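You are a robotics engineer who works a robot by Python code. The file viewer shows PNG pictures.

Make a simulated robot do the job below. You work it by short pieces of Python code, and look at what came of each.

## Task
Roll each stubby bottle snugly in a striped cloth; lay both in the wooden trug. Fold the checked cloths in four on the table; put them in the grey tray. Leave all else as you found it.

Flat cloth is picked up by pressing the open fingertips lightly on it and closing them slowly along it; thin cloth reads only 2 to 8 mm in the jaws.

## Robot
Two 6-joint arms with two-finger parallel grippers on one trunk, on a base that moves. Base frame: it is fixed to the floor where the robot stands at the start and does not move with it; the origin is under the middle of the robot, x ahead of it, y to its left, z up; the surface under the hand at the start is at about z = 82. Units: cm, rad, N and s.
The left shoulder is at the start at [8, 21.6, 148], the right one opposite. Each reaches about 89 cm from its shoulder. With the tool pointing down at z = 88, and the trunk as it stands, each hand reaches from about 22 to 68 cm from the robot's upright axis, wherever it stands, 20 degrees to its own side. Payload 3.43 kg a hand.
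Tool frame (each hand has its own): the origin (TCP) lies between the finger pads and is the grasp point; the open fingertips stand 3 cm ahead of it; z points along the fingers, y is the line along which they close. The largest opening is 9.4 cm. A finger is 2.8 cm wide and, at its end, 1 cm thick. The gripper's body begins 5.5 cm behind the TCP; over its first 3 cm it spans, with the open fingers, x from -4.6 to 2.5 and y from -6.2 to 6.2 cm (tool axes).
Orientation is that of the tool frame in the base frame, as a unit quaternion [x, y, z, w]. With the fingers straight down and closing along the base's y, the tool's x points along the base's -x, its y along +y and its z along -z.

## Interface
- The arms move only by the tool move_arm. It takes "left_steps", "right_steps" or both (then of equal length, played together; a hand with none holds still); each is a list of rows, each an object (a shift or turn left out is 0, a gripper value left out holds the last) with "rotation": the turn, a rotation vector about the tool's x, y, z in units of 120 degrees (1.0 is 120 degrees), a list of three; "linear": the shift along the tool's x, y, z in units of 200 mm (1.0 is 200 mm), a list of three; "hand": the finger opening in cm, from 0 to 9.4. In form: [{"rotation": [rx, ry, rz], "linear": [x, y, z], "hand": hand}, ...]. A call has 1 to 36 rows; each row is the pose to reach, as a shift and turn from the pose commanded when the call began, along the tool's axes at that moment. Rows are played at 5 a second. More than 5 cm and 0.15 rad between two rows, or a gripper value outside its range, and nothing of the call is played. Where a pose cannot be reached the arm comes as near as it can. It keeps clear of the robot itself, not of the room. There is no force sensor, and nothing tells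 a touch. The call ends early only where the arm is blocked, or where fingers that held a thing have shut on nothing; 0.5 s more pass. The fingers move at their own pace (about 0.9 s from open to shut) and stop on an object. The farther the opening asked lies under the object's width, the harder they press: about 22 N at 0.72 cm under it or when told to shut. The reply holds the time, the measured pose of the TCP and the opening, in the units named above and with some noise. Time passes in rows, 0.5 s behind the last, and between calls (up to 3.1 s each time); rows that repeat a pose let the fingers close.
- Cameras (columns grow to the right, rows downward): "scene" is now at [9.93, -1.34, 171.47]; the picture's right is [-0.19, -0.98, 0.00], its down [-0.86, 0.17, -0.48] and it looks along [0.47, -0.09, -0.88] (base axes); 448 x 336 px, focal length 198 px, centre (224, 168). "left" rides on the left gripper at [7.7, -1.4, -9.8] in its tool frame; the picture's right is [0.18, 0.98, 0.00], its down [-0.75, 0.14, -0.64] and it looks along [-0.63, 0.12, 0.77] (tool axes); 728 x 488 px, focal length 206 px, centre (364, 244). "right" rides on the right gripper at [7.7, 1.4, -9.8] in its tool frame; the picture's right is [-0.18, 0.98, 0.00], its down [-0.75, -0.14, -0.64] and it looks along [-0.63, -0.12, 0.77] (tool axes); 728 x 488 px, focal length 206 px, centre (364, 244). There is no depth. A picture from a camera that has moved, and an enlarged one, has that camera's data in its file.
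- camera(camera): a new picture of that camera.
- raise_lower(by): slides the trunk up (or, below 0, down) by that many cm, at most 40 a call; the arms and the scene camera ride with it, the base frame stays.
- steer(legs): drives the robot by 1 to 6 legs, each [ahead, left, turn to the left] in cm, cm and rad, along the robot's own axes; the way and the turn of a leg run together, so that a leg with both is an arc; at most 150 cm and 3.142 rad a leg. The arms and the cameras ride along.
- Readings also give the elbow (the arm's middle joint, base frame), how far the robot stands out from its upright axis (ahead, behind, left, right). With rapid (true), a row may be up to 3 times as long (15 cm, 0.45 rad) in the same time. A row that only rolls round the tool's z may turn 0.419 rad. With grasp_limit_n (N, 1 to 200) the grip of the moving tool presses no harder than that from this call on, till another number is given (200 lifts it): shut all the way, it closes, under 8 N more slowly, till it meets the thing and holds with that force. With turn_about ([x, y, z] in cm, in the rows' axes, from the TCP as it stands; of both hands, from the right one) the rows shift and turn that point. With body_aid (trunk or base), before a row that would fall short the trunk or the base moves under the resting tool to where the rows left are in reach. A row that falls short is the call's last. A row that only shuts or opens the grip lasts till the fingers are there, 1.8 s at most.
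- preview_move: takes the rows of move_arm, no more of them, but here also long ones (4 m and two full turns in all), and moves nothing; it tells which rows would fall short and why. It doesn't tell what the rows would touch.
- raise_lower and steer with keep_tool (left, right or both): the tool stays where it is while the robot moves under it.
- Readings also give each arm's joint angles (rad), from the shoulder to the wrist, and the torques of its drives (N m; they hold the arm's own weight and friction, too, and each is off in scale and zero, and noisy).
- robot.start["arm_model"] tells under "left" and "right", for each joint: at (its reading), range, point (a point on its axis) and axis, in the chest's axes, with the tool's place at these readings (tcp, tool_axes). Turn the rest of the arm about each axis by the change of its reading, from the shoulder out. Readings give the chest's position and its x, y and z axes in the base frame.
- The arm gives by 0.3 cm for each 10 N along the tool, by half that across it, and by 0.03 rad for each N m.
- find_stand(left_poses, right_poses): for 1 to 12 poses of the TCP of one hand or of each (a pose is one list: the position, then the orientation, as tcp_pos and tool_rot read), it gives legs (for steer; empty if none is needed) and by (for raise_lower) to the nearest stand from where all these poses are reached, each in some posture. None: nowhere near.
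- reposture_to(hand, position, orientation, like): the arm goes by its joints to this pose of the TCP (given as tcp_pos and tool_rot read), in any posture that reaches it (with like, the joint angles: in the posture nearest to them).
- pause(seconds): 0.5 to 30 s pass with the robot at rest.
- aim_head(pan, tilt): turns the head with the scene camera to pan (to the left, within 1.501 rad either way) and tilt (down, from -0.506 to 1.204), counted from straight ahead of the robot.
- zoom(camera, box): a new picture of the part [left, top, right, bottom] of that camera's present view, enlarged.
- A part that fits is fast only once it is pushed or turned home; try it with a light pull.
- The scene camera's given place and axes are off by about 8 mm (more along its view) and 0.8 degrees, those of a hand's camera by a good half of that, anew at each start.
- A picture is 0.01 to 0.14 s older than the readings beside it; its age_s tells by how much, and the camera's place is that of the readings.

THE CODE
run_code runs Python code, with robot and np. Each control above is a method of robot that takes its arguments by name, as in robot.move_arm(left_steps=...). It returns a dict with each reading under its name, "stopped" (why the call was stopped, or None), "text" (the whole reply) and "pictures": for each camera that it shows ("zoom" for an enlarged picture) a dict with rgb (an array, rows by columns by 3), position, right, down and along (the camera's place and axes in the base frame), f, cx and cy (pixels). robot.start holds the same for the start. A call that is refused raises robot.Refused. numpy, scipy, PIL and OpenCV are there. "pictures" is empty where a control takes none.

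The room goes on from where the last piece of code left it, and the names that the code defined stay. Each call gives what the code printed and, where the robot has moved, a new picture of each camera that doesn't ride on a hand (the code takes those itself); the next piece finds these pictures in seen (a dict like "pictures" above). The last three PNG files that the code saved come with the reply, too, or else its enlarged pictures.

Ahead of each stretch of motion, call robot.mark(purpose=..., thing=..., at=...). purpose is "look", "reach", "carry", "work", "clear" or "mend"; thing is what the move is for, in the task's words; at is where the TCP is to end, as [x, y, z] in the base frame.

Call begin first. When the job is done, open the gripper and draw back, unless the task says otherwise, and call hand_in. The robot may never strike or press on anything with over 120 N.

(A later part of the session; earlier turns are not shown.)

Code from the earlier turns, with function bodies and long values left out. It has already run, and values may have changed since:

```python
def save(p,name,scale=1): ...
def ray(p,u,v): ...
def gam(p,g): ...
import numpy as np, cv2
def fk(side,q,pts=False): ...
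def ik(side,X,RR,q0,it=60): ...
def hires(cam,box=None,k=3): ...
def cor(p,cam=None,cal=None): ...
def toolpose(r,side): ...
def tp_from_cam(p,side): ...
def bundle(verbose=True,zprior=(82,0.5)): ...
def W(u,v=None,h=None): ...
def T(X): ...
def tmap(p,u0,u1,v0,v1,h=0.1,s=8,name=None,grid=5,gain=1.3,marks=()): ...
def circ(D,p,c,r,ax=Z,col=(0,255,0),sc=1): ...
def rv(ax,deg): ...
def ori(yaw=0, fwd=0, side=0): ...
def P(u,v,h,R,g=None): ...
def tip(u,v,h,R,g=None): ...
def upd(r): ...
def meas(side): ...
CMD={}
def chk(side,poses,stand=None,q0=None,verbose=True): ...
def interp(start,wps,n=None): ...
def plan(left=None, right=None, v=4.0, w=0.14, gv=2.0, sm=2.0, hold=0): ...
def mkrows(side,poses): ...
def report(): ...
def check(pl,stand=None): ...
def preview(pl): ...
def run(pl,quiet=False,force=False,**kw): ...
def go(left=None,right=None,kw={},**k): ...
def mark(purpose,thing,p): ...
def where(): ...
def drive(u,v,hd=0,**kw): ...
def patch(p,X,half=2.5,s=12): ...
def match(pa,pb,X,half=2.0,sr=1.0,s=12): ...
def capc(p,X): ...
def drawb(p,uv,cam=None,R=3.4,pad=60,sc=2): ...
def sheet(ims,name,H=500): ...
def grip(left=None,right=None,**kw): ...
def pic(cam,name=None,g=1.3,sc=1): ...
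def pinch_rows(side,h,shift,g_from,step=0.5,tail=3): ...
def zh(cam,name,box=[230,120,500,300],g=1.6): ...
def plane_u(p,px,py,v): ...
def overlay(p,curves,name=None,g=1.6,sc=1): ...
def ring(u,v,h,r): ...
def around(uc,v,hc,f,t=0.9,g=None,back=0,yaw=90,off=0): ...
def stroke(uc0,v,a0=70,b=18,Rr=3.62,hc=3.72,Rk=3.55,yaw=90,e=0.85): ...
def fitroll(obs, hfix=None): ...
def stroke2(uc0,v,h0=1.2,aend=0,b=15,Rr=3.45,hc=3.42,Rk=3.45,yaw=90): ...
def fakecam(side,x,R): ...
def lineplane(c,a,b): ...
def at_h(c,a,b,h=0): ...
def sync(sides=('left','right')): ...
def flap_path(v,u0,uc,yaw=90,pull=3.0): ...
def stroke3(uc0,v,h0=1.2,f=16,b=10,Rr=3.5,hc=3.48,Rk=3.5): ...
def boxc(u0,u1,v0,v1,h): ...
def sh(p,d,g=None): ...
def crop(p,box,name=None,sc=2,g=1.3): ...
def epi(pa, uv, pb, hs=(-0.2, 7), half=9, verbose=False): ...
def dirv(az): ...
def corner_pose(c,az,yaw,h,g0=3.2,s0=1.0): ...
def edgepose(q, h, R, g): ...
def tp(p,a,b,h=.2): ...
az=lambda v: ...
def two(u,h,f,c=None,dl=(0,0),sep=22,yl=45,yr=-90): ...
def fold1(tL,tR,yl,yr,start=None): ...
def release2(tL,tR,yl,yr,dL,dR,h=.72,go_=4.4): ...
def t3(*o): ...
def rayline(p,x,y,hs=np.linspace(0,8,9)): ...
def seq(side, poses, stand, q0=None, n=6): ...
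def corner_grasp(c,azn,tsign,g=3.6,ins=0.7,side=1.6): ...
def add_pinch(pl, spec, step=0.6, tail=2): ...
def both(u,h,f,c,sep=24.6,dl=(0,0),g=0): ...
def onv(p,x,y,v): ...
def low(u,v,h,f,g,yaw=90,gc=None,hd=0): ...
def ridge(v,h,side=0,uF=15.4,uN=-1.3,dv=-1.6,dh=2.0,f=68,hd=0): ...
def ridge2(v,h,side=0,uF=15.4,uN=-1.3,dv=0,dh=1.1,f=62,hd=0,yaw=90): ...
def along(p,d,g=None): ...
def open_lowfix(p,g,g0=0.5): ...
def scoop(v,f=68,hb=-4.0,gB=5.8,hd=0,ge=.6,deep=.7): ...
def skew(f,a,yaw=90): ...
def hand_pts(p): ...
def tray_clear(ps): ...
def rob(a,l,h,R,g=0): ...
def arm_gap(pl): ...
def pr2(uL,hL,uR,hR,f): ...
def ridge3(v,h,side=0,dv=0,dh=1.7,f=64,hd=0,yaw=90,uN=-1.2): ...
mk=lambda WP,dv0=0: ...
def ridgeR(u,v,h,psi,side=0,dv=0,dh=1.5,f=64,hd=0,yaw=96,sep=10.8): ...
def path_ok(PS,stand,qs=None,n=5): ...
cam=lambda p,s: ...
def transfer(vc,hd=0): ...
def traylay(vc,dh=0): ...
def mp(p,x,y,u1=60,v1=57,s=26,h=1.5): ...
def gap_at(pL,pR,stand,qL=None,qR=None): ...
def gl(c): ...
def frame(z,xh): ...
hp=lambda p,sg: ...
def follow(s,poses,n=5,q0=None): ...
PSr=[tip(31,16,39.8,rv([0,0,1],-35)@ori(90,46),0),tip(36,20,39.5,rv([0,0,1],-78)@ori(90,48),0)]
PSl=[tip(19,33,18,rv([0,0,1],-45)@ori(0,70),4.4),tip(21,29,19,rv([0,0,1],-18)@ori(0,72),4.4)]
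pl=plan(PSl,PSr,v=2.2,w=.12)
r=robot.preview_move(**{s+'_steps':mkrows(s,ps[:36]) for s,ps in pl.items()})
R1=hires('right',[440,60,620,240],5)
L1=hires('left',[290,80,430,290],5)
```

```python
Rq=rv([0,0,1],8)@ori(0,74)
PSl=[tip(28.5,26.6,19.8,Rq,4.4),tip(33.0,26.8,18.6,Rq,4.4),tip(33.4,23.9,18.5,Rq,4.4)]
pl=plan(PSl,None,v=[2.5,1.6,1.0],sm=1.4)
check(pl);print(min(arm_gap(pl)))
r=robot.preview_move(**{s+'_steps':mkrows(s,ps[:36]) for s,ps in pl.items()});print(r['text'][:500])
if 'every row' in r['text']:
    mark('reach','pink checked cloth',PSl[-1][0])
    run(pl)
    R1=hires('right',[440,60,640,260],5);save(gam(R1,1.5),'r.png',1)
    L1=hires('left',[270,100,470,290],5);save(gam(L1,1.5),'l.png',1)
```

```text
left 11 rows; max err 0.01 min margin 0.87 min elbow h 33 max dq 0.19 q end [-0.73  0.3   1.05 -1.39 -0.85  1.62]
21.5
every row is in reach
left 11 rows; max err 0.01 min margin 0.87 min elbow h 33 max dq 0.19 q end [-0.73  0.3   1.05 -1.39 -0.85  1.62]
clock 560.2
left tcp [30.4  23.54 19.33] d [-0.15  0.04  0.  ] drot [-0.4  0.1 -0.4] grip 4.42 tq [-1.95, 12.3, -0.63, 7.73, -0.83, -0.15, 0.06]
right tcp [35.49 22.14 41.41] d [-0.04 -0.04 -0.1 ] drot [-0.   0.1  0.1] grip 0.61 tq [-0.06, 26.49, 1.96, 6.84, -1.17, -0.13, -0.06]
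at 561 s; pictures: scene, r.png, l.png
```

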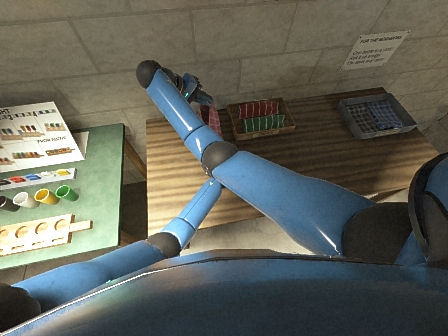

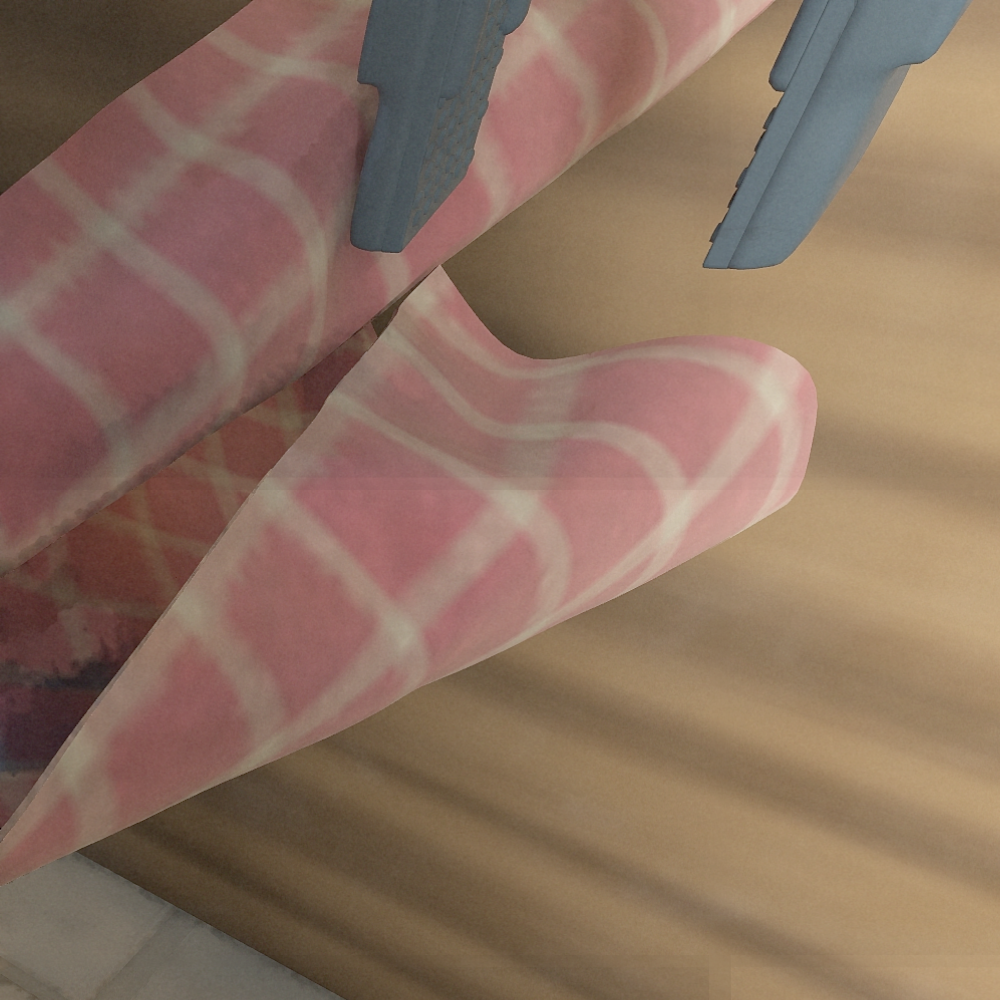

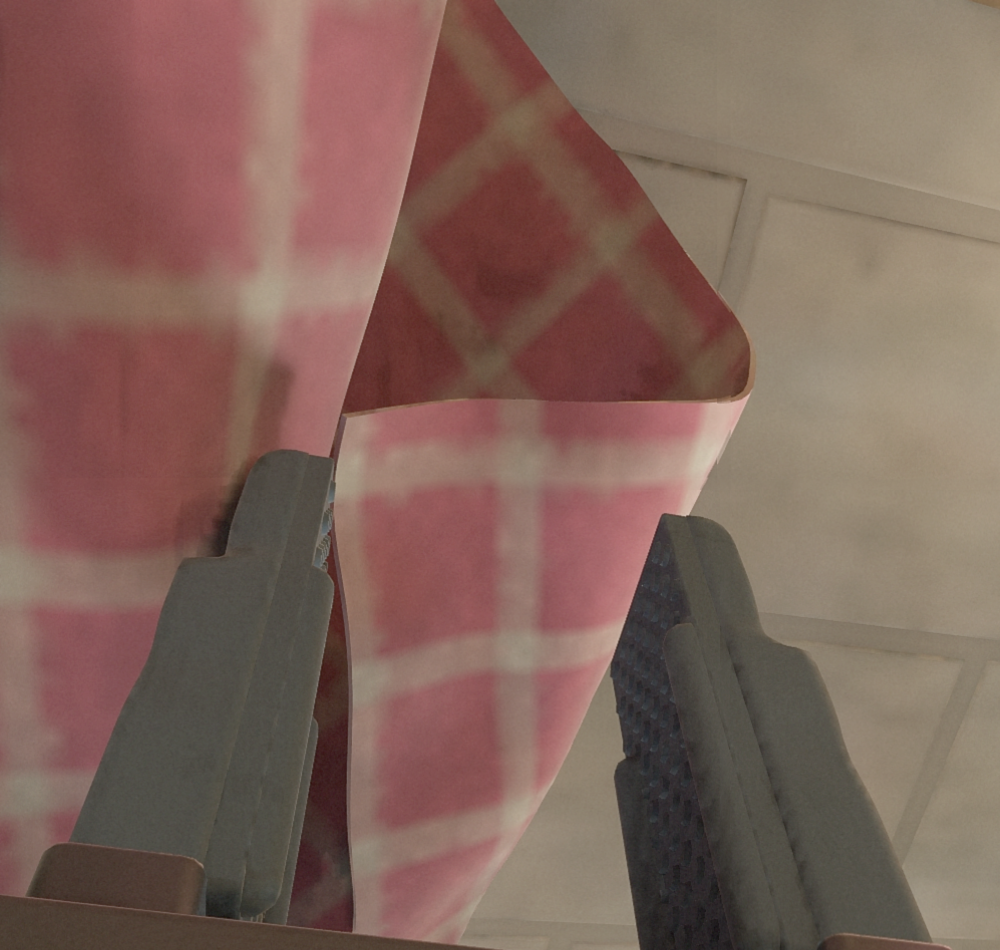

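```python
for nme,a,b in(('Q',(440,266),(345,415)),('X11',(548,372),(520,465)),('X12',(775,400),(700,460)),('X21',(540,432),(520,650)),('h2',(383,327),(352,685)),('h3',(330,395),(353,860))):
    print(nme,t3((R1,*a),(L1,*b)))
p=CMD['left'];print('pads',p[0]+p[1]@np.array([0,2.2,3]),p[0]+p[1]@np.array([0,-2.2,3]))
for a,b in(((440,262),(345,395)),((370,322),(333,560)),((560,180),(400,200))): print('sil',t3((R1,*a),(L1,*b)))
```

```text
Q (array([34.8, 21.9, 17. ]), [0.03, 0.03])
X11 (array([36.1, 24.9, 17.6]), [0.06, 0.06])
X12 (array([35.9, 28.2, 17. ]), [0.17, 0.17])
X21 (array([36. , 25.6, 20.8]), [0.01, 0.01])
h2 (array([34.8, 22.5, 21.3]), [0.06, 0.06])
h3 (array([34.9, 22.9, 24.7]), [0.06, 0.06])
pads [33.09 26.08 18.5 ] [33.71 21.72 18.5 ]
sil (array([34.8, 21.8, 16.7]), [0.0, 0.0])
sil (array([35.3, 21.8, 19.4]), [0.16, 0.16])
sil (array([33.8, 22.4, 14.1]), [0.28, 0.28])
at 561 s; pictures: none, as the robot has not moved
```

```python
def rpad(u,v,h,az,g,f=74):
    R=rv([0,0,1],az)@ori(0,f);return tip(*(np.array([u,v,h])+R[:,1]*g/2),R,g)
PSl=[rpad(34.2,21.1,18.6,12,4.4),rpad(36.6,21.1,18.3,18,4.4)]
pl=plan(PSl,None,v=[1.0,1.0],w=.08,sm=1.2)
r=robot.preview_move(**{s+'_steps':mkrows(s,ps[:36]) for s,ps in pl.items()});print(r['text'][:500],min(arm_gap(pl)))
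if 'every row' in r['text']:
    run(pl)
    R1=hires('right',[440,60,640,260],5);save(gam(R1,1.5),'r.png',1)
    L1=hires('left',[270,100,470,290],5);save(gam(L1,1.5),'l.png',1)
```

```text
every row is in reach 16.7
left 5 rows; max err 0.00 min margin 0.62 min elbow h 36 max dq 0.11 q end [-0.75  0.54  0.66 -1.47 -1.01  1.85]
clock 563.0
left tcp [33.09 22.31 19.16] d [-0.09  0.01  0.03] drot [-0.  -0.3 -0.3] grip 4.42 tq [-2.74, 15.35, -0.63, 7.06, -0.9, -0.45, 0.03]
right tcp [35.48 22.14 41.41] d [-0.05 -0.04 -0.1 ] drot [-0.   0.1  0.1] grip 0.61 tq [0.08, 26.71, 1.77, 6.63, -1.14, -0.14, -0.02]
at 564 s; pictures: scene, r.png, l.png
```

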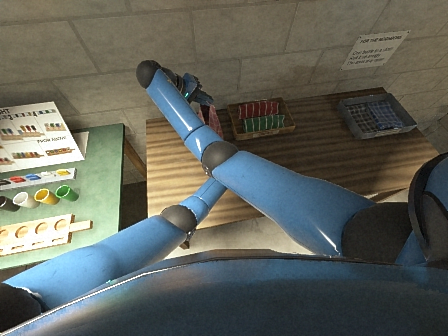

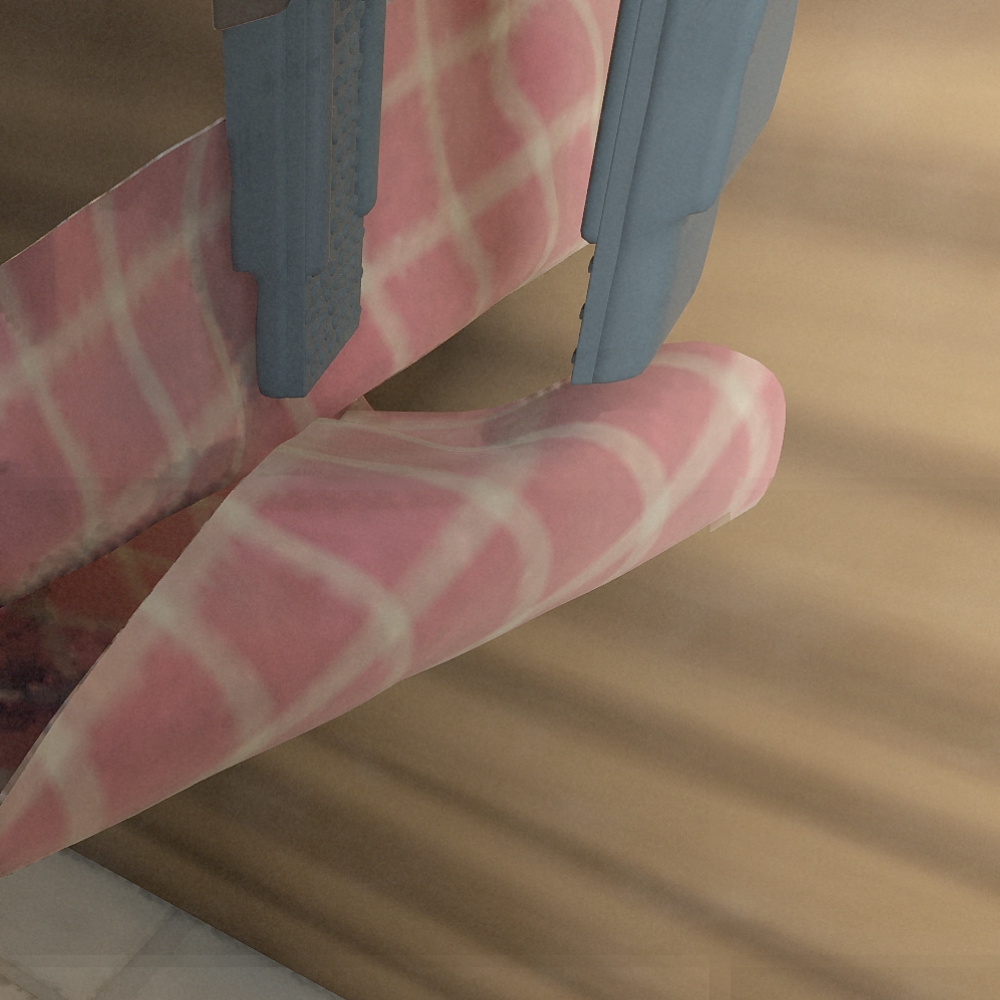

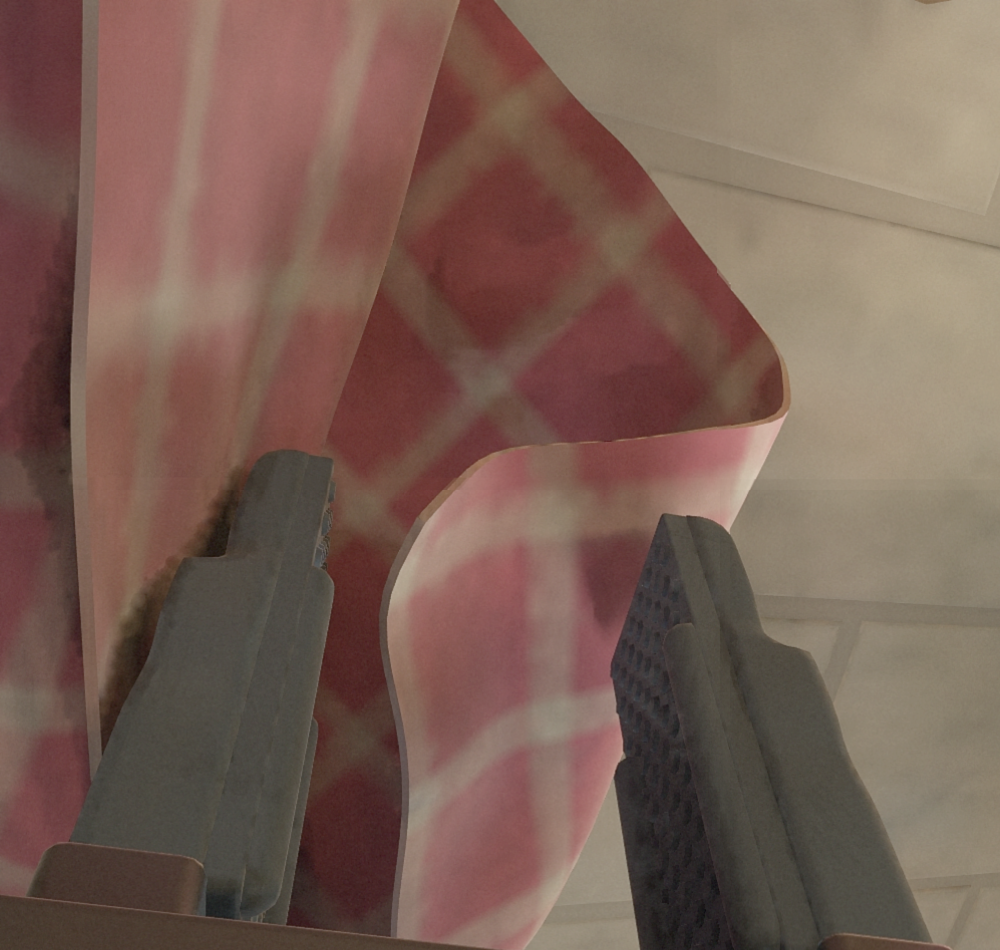

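```python
for nme,a,b in(('X21',(528,440),(548,718)),('X12',(745,408),(770,450)),('h2',(322,420),(410,800)),('Qa',(322,420),(417,522)),('Qb',(360,410),(417,522)),('X31',(505,505),(545,930))):
    print(nme,t3((R1,*a),(L1,*b)))
R2=hires('right',[480,115,560,175],6);save(gam(R2,1.6),'r.png',2)
o,dd=ray(cor(L1),417,522);pts=[T(o+dd/np.linalg.norm(dd)*t) for t in np.arange(10,20,1.)];print(np.round(pts,1))
overlay(R2,[[q] for q in pts],'r.png',1.6,2)
```

```text
X21 (array([36.2, 25.3, 21. ]), [0.24, 0.24])
X12 (array([36.3, 28. , 16.3]), [0.03, 0.03])
h2 (array([36.1, 22.6, 22.4]), [0.22, 0.22])
Qa (array([37.5, 22.1, 18.4]), [0.66, 0.66])
Qb (array([37.3, 22.3, 18.2]), [0.32, 0.32])
X31 (array([35.8, 26. , 25. ]), [0.24, 0.24])
[[31.8 20.6 16.7]
 [32.7 21.  17. ]
 [33.6 21.3 17.2]
 [34.5 21.6 17.5]
 [35.4 22.  17.7]
 [36.3 22.3 17.9]
 [37.3 22.6 18.2]
 [38.2 23.  18.4]
 [39.1 23.3 18.6]
 [40.  23.6 18.9]]
at 565 s; pictures: r.png
```

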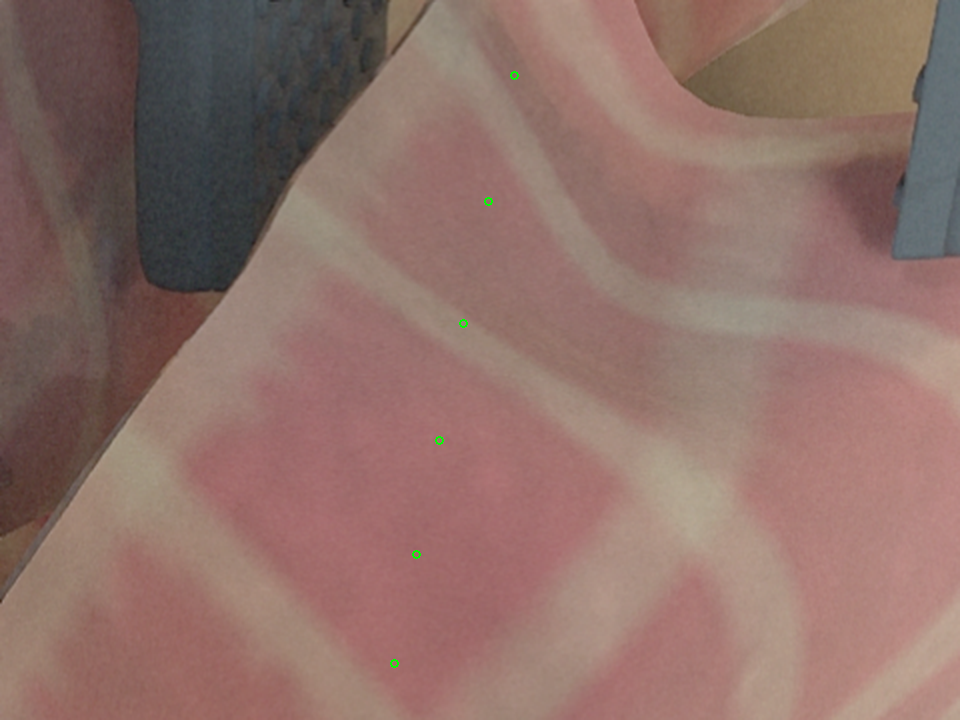

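```python
R1=hires('right',[460,80,620,220],6);save(gam(R1,1.5),'r.png',1)
L1=hires('left',[270,100,470,290],5);save(gam(L1,1.5),'l.png',1)
```

```text
at 565 s; pictures: r.png, l.png
```

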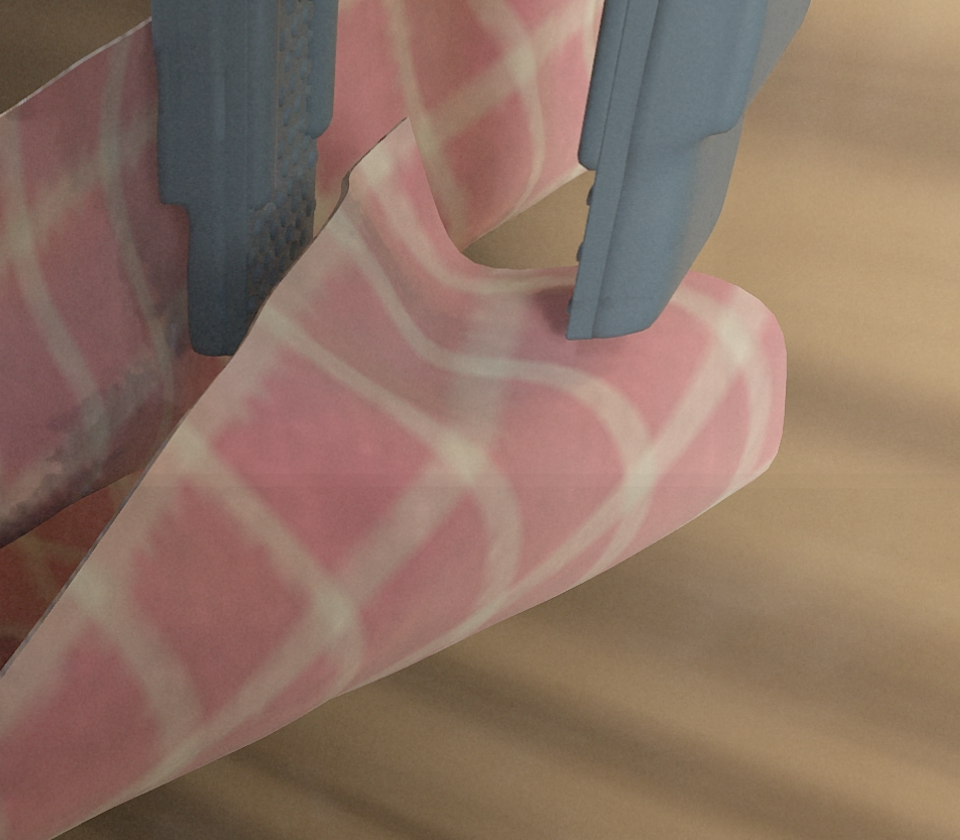

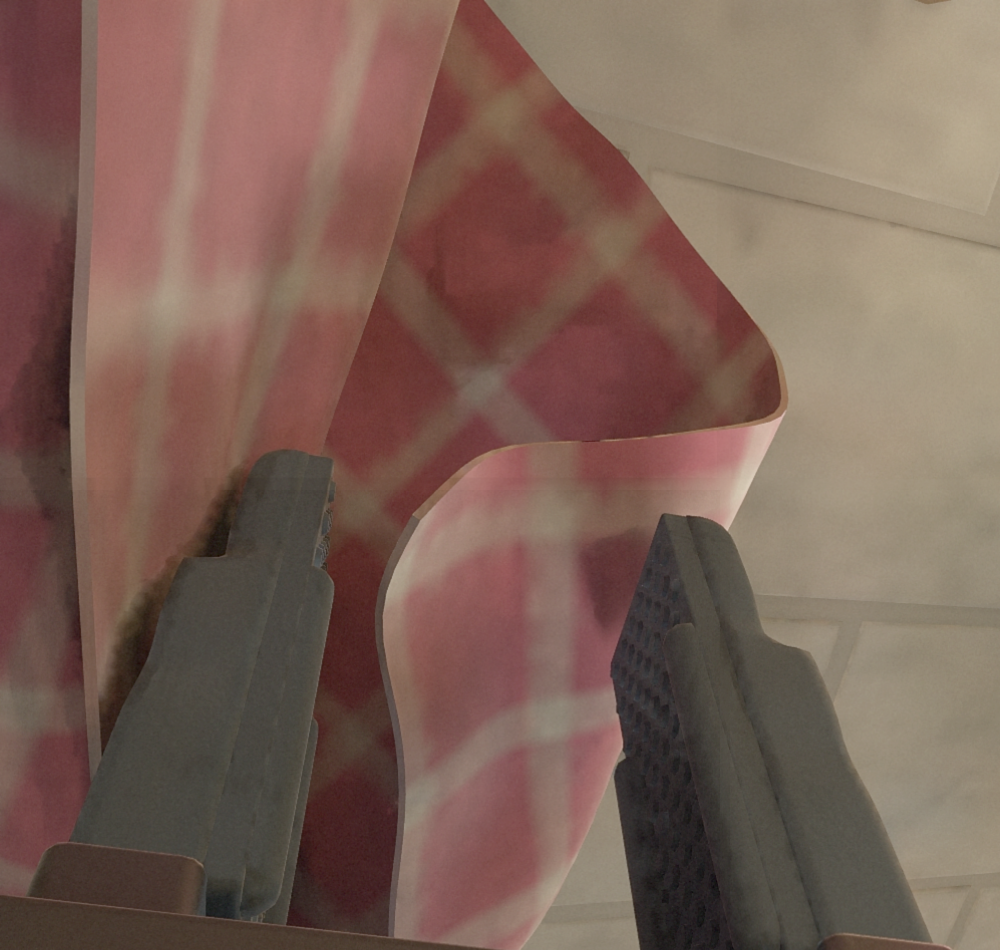

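```python
p=CMD['left']
for nme,a,b in(('Q',(408,118),(413,517)),('h1',(345,180),(385,600)),('h2',(335,222),(405,810)),('X11',(498,287),(553,515)),('X21',(475,368),(545,715)),('bend',(465,257),(495,450))):
    X,e=t3((R1,*a),(L1,*b));print(nme,X,e,'tool',(p[1].T@(X-p[0])).round(1))
```

```text
Q [33.7 21.3 17.2] [0.06, 0.06] tool [ 1.8 -1.1  0.7]
h1 [34.3 21.2 18.4] [0.06, 0.06] tool [ 0.5 -1.4  0.9]
h2 [34.1 22.  21.3] [0.04, 0.04] tool [-2.3 -0.6  0.2]
X11 [35.7 24.  17.5] [0.03, 0.03] tool [0.8 0.8 3.3]
X21 [35.8 24.7 20.7] [0.01, 0.01] tool [-2.4  1.5  2.7]
bend [35.6 23.1 16.7] [0.09, 0.09] tool [1.6 0.  3.1]
at 565 s; pictures: none, as the robot has not moved
```

```python
p=CMD['left'];q_=(p[0]+p[1]@np.array([.15,.35,.15]),p[1],0)
go([q_],None,gv=.8,sm=1,hold=2,kw=dict(grasp_limit_n=16))
R1=hires('right',[460,80,620,220],6);save(gam(R1,1.5),'r.png',1)
L1=hires('left',[270,100,470,290],5);save(gam(L1,1.5),'l.png',1)
```

```text
left 9 rows; max err 0.00 min margin 0.62 min elbow h 40 max dq 0.02 q end [-0.75  0.53  0.67 -1.47 -1.01  1.85]
clock 569.2
left tcp [33.03 22.74 18.96] d [-0.14  0.07  0.02] drot [-0.2 -0.1 -0.2] grip 0.2 tq [-2.28, 15.28, -0.73, 6.96, -1.12, -0.38, 0.11]
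right tcp [35.47 22.15 41.42] d [-0.06 -0.03 -0.09] drot [-0.   0.1  0.1] grip 0.61 tq [0.04, 26.44, 2.06, 6.94, -1.14, -0.14, -0.08]
at 569 s; pictures: scene, r.png, l.png
```

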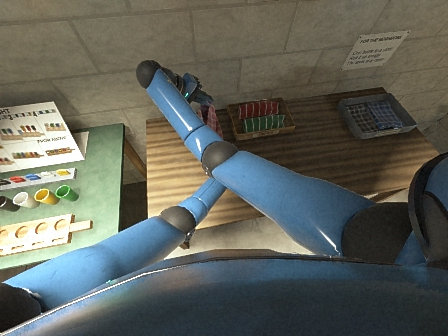

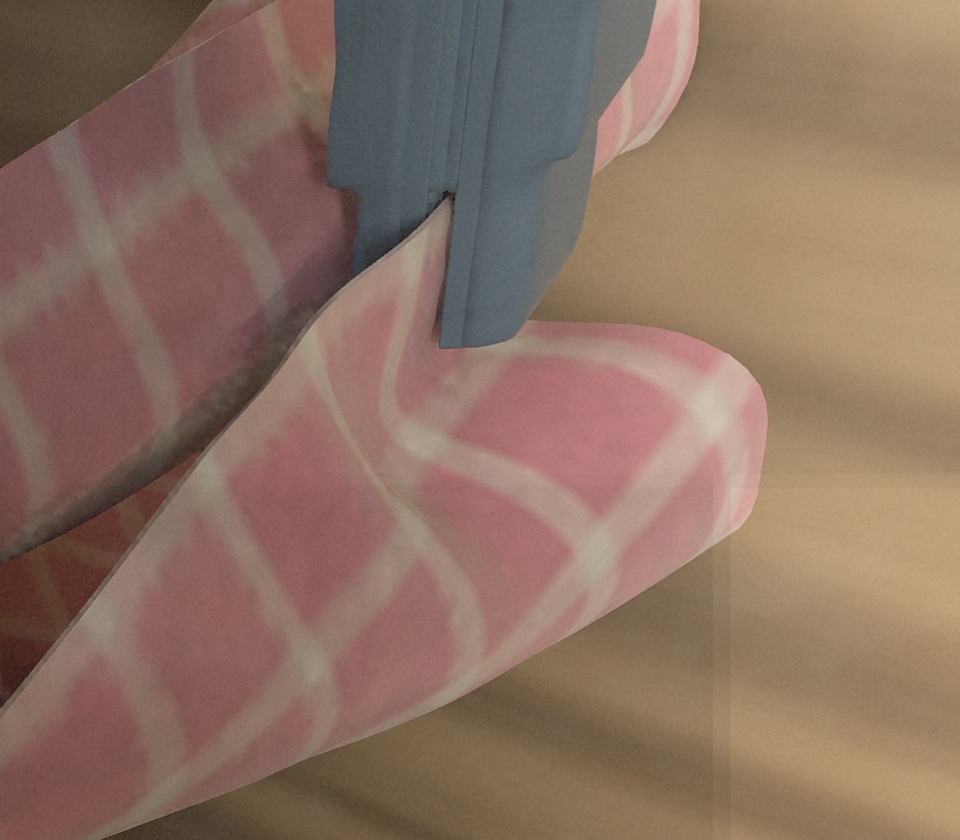

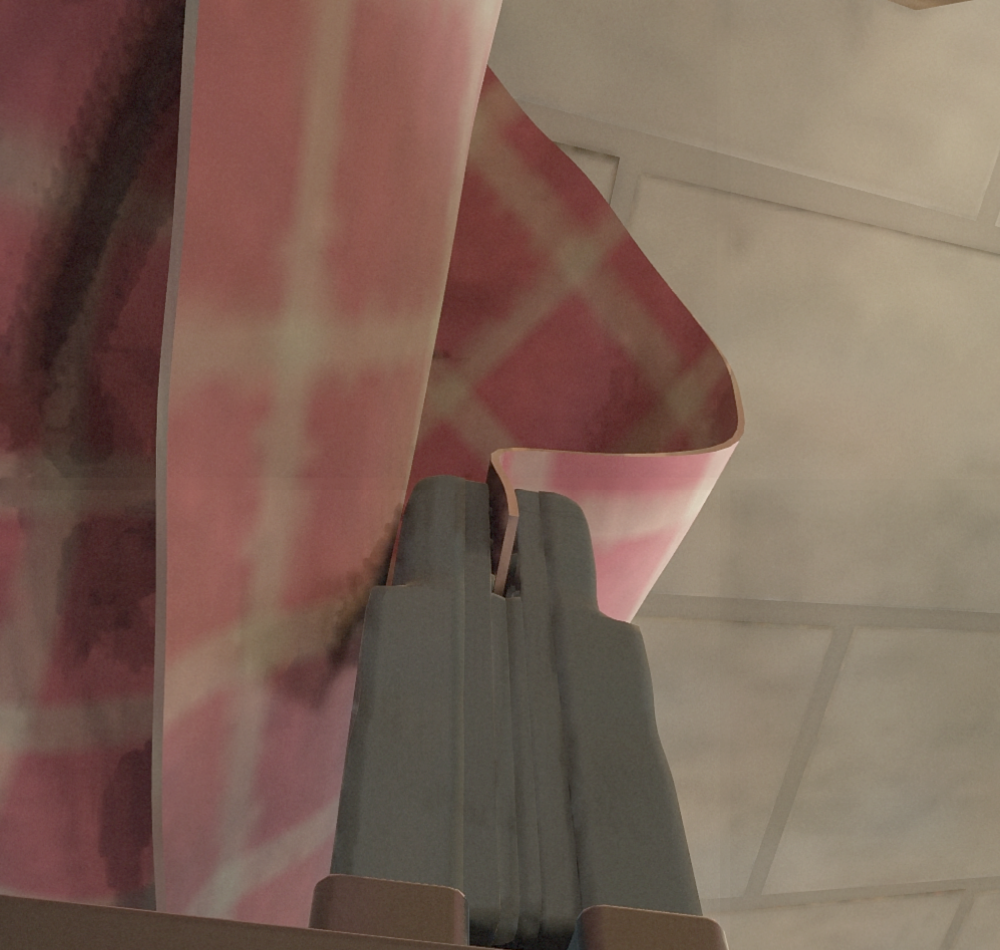

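```python
fin=both(24,41,46,25,sep=25.0)
PSl=[tip(33,30,20.5,rv([0,0,1],6)@ori(-12,70),0),tip(28.5,34.8,29.5,ori(-52,58),0),fin[0]]
PSr=[tip(33,17.5,39.5,rv([0,0,1],-48)@ori(90,48),0),tip(28,13.8,39.8,rv([0,0,1],-16)@ori(90,47),0),fin[1]]
pl=plan(PSl,PSr,v=2.4,w=.13)
check(pl);print(min(arm_gap(pl)))
ex=lambda p: p[0]+p[1]@np.array([-1.4,0,.8])
print([round(float(np.linalg.norm(ex(a)-ex(b))),1) for a,b in zip([CMD['left']]+pl['left'],[CMD['right']]+pl['right'])])
r=robot.preview_move(**{s+'_steps':mkrows(s,ps[:36]) for s,ps in pl.items()});print(r['text'][:500])
```

```text
left 18 rows; max err 0.01 min margin 0.23 min elbow h 33 max dq 0.26 q end [-0.42  0.17  2.33 -0.31 -1.74 -1.32]
right 18 rows; max err 0.00 min margin 0.03 min elbow h 34 max dq 0.18 q end [-0.18  0.13  2.4  -0.12 -1.73 -1.47]
16.9
[21.1, 21.0, 20.7, 20.5, 20.6, 20.7, 20.5, 20.1, 19.8, 19.8, 20.0, 20.3, 20.5, 20.5, 20.6, 20.9, 21.5, 22.0, 22.2]
every row is in reach
at 569 s; pictures: scene
```

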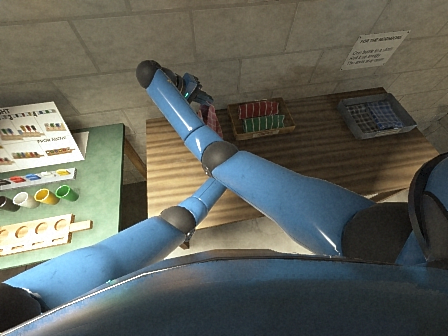

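```python
mark('work','pink checked cloth',fin[0][0])
run(pl)
S=hires('scene',[130,80,290,220],6);save(gam(S,1.3),'s.png',1.1)
L=pic('left','l.png',1.3,1.5);R_=pic('right','r.png',1.3,1.5)
```

```text
left 18 rows; max err 0.01 min margin 0.23 min elbow h 33 max dq 0.26 q end [-0.42  0.17  2.33 -0.31 -1.74 -1.32]
right 18 rows; max err 0.00 min margin 0.03 min elbow h 34 max dq 0.18 q end [-0.18  0.13  2.4  -0.12 -1.73 -1.47]
clock 573.3
left tcp [21.73 37.7  43.05] d [-0.11  0.2  -0.03] drot [-0.1 -0.2 -0.4] grip 0.2 tq [-2.0, 9.18, -0.7, 6.13, -0.28, 0.76, 0.05]
right tcp [21.74 12.47 43.03] d [-0.1  -0.03 -0.05] drot [ 0.3  0.1 -0.1] grip 0.61 tq [0.11, 11.45, 1.92, 5.62, -0.07, 0.39, -0.11]
at 575 s; pictures: scene, s.png, l.png, r.png
```

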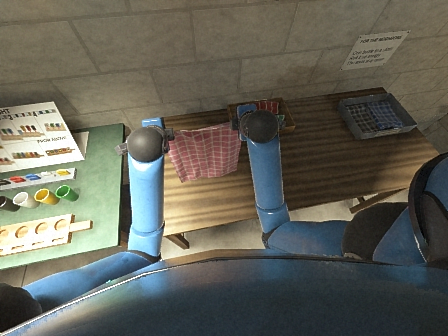

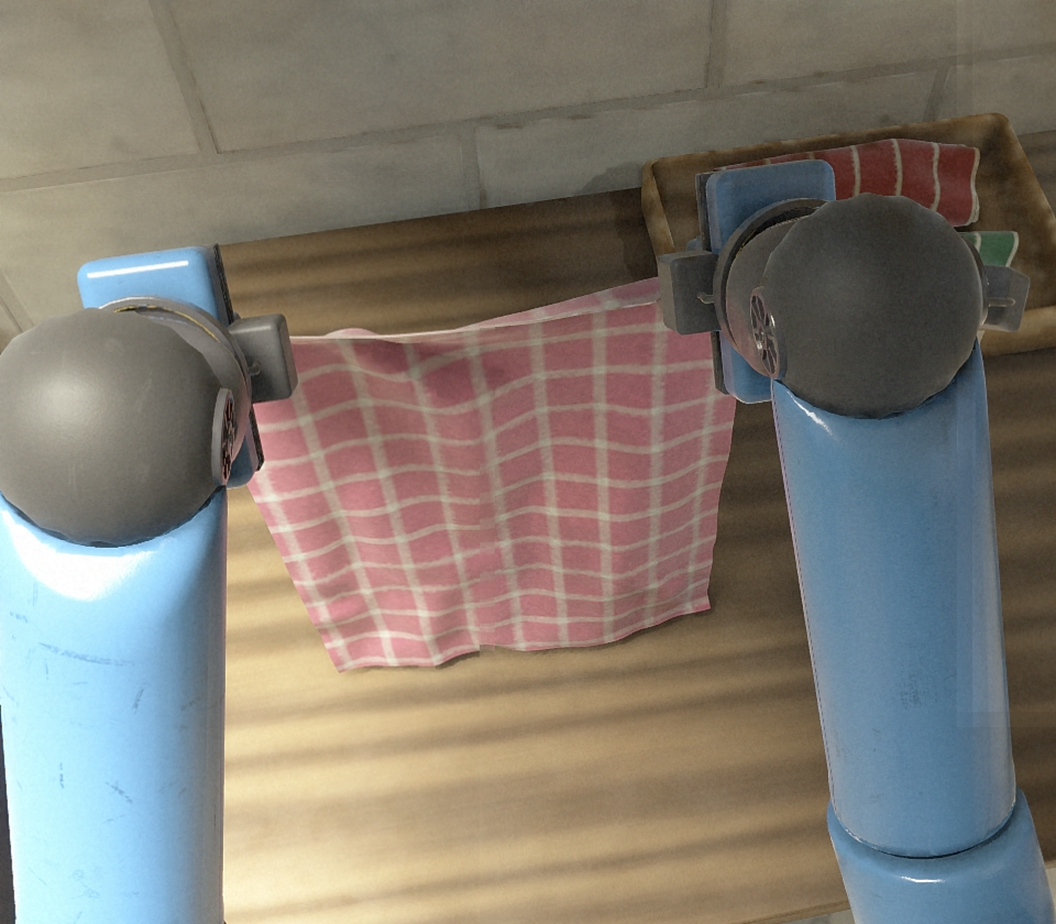

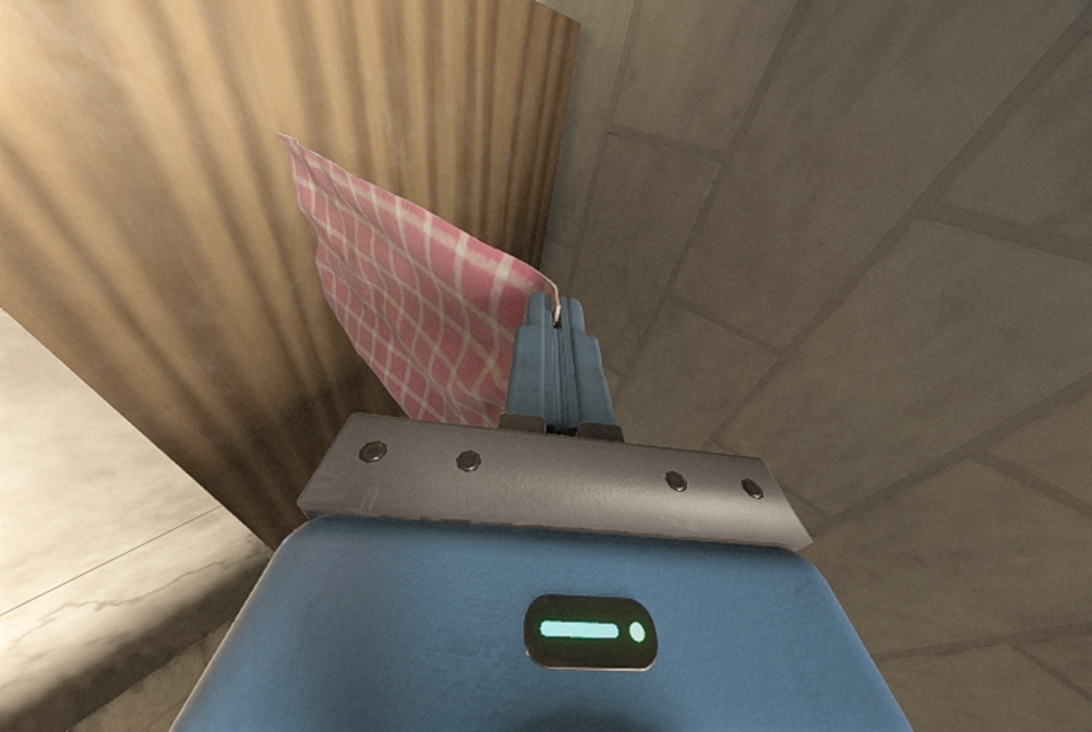

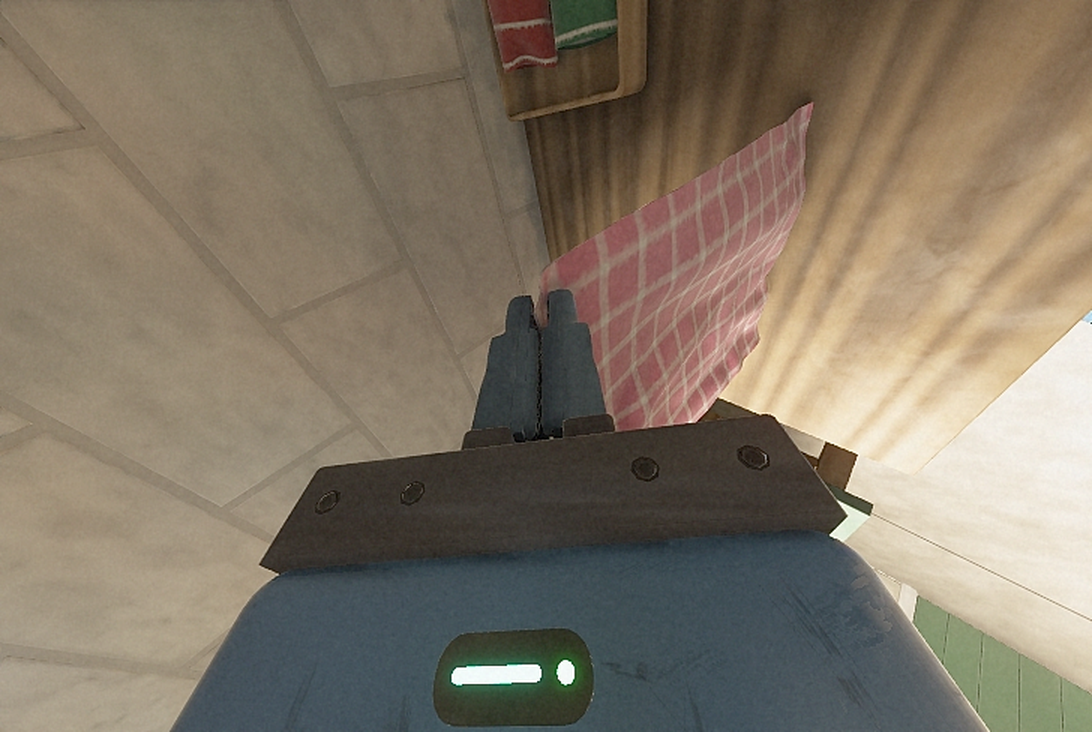

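```python
mark('carry','pink checked cloth',(-7,-36.5,43))
drive(-53,-45,0)
u0,v0,_,_=where();c=round(v0-4.2,1);print(c)
A_=both(-5.0,40.6,47,c,sep=25.4);B_=both(-4.6,33,44,c,sep=25.4)
pl=plan([A_[0],B_[0]],[A_[1],B_[1]],v=2.0);check(pl)
r=robot.preview_move(**{s+'_steps':mkrows(s,ps[:36]) for s,ps in pl.items()});print(r['text'][:500])
S=hires('scene',[130,110,290,250],6);save(gam(S,1.5),'s.png',1.1)
L=pic('left','l.png',1.5,1.5)
```

```text
stopped None now [-53.26 -43.83 150.81  -0.15] [55.0, 37.0, 34.0, 38.0]
-48.0
left 9 rows; max err 0.00 min margin 0.10 min elbow h 33 max dq 0.05 q end [-0.49 -0.09  2.34 -0.33 -1.55 -1.19]
right 9 rows; max err 0.00 min margin 0.02 min elbow h 33 max dq 0.06 q end [-0.19 -0.16  2.41 -0.13 -1.5  -1.42]
every row is in reach
at 581 s; pictures: scene, s.png, l.png
```

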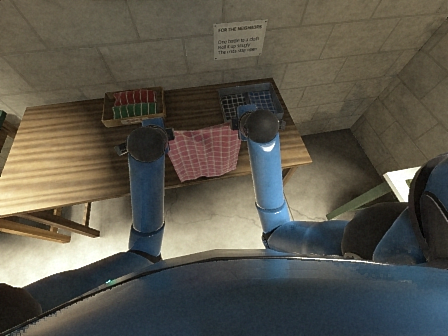

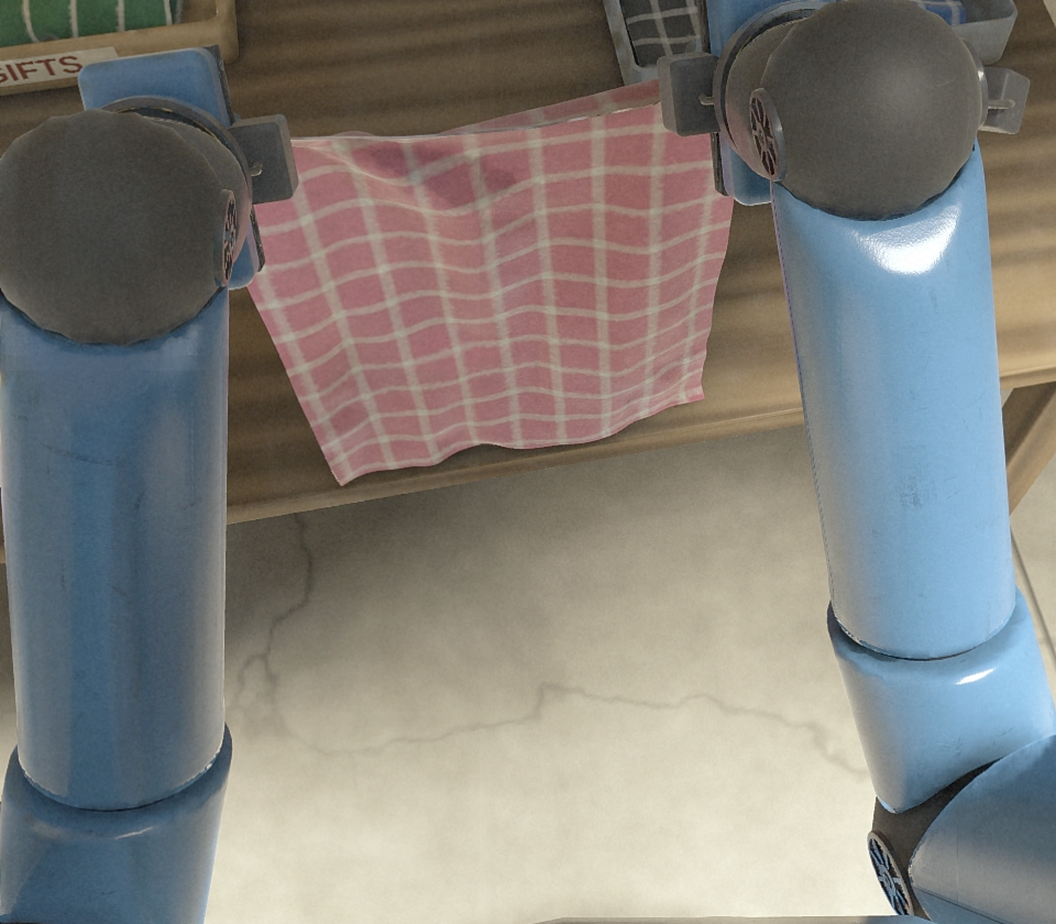

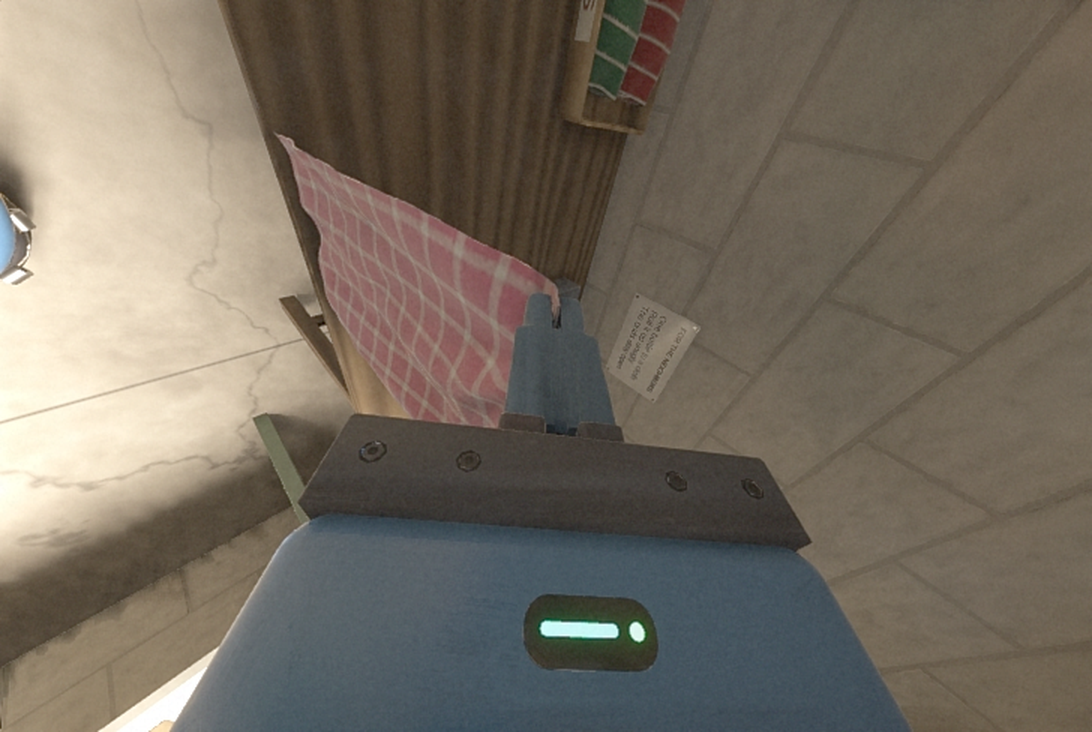

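```python
WPs=[(-5.0,40.6,47),(-4.8,28.5,44),(4,27.6,42),(12,23.8,40),(19,20,38),(25,16.5,38)]
PS=[both(u,h,f,c,sep=25.4) for u,h,f in WPs]
pl=plan([p[0] for p in PS],[p[1] for p in PS],v=[1.6,2.4,2,2,2,1.6]);check(pl)
r=robot.preview_move(**{s+'_steps':mkrows(s,ps[:36]) for s,ps in pl.items()});print(r['text'][:500])
if 'every row' in r['text']:
    mark('work','pink checked cloth',PS[-1][0][0])
    run(pl)
    S=hires('scene',[150,110,270,210],6);tmap(S,-10,32,-70,-26,0.2,22,'s.png',5,1.6)
    L=pic('left','l.png',1.5,1.5);R_=pic('right','r.png',1.5,1.5)
```

```text
left 28 rows; max err 0.00 min margin 0.10 min elbow h 33 max dq 0.14 q end [-0.23  0.72  0.67 -0.21 -0.75 -1.24]
right 28 rows; max err 0.00 min margin 0.02 min elbow h 33 max dq 0.12 q end [-0.09  0.65  0.79 -0.07 -0.79 -1.45]
every row is in reach
left 28 rows; max err 0.00 min margin 0.10 min elbow h 33 max dq 0.14 q end [-0.23  0.72  0.67 -0.21 -0.75 -1.24]
right 28 rows; max err 0.00 min margin 0.02 min elbow h 33 max dq 0.12 q end [-0.09  0.65  0.79 -0.07 -0.79 -1.45]
clock 588.4
left tcp [ 23.15 -35.13  18.73] d [ 0.    0.17 -0.13] drot [ 0.  -0.2  0. ] grip 0.2 tq [-2.01, 18.59, -0.59, 7.6, -0.17, 0.53, -0.01]
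right tcp [ 23.24 -60.66  18.73] d [ 0.08  0.04 -0.13] drot [-0.1  0.2 -0.2] grip 0.61 tq [0.12, 23.47, 1.9, 8.0, -0.13, 0.34, -0.11]
at 589 s; pictures: scene, s.png, l.png, r.png
```

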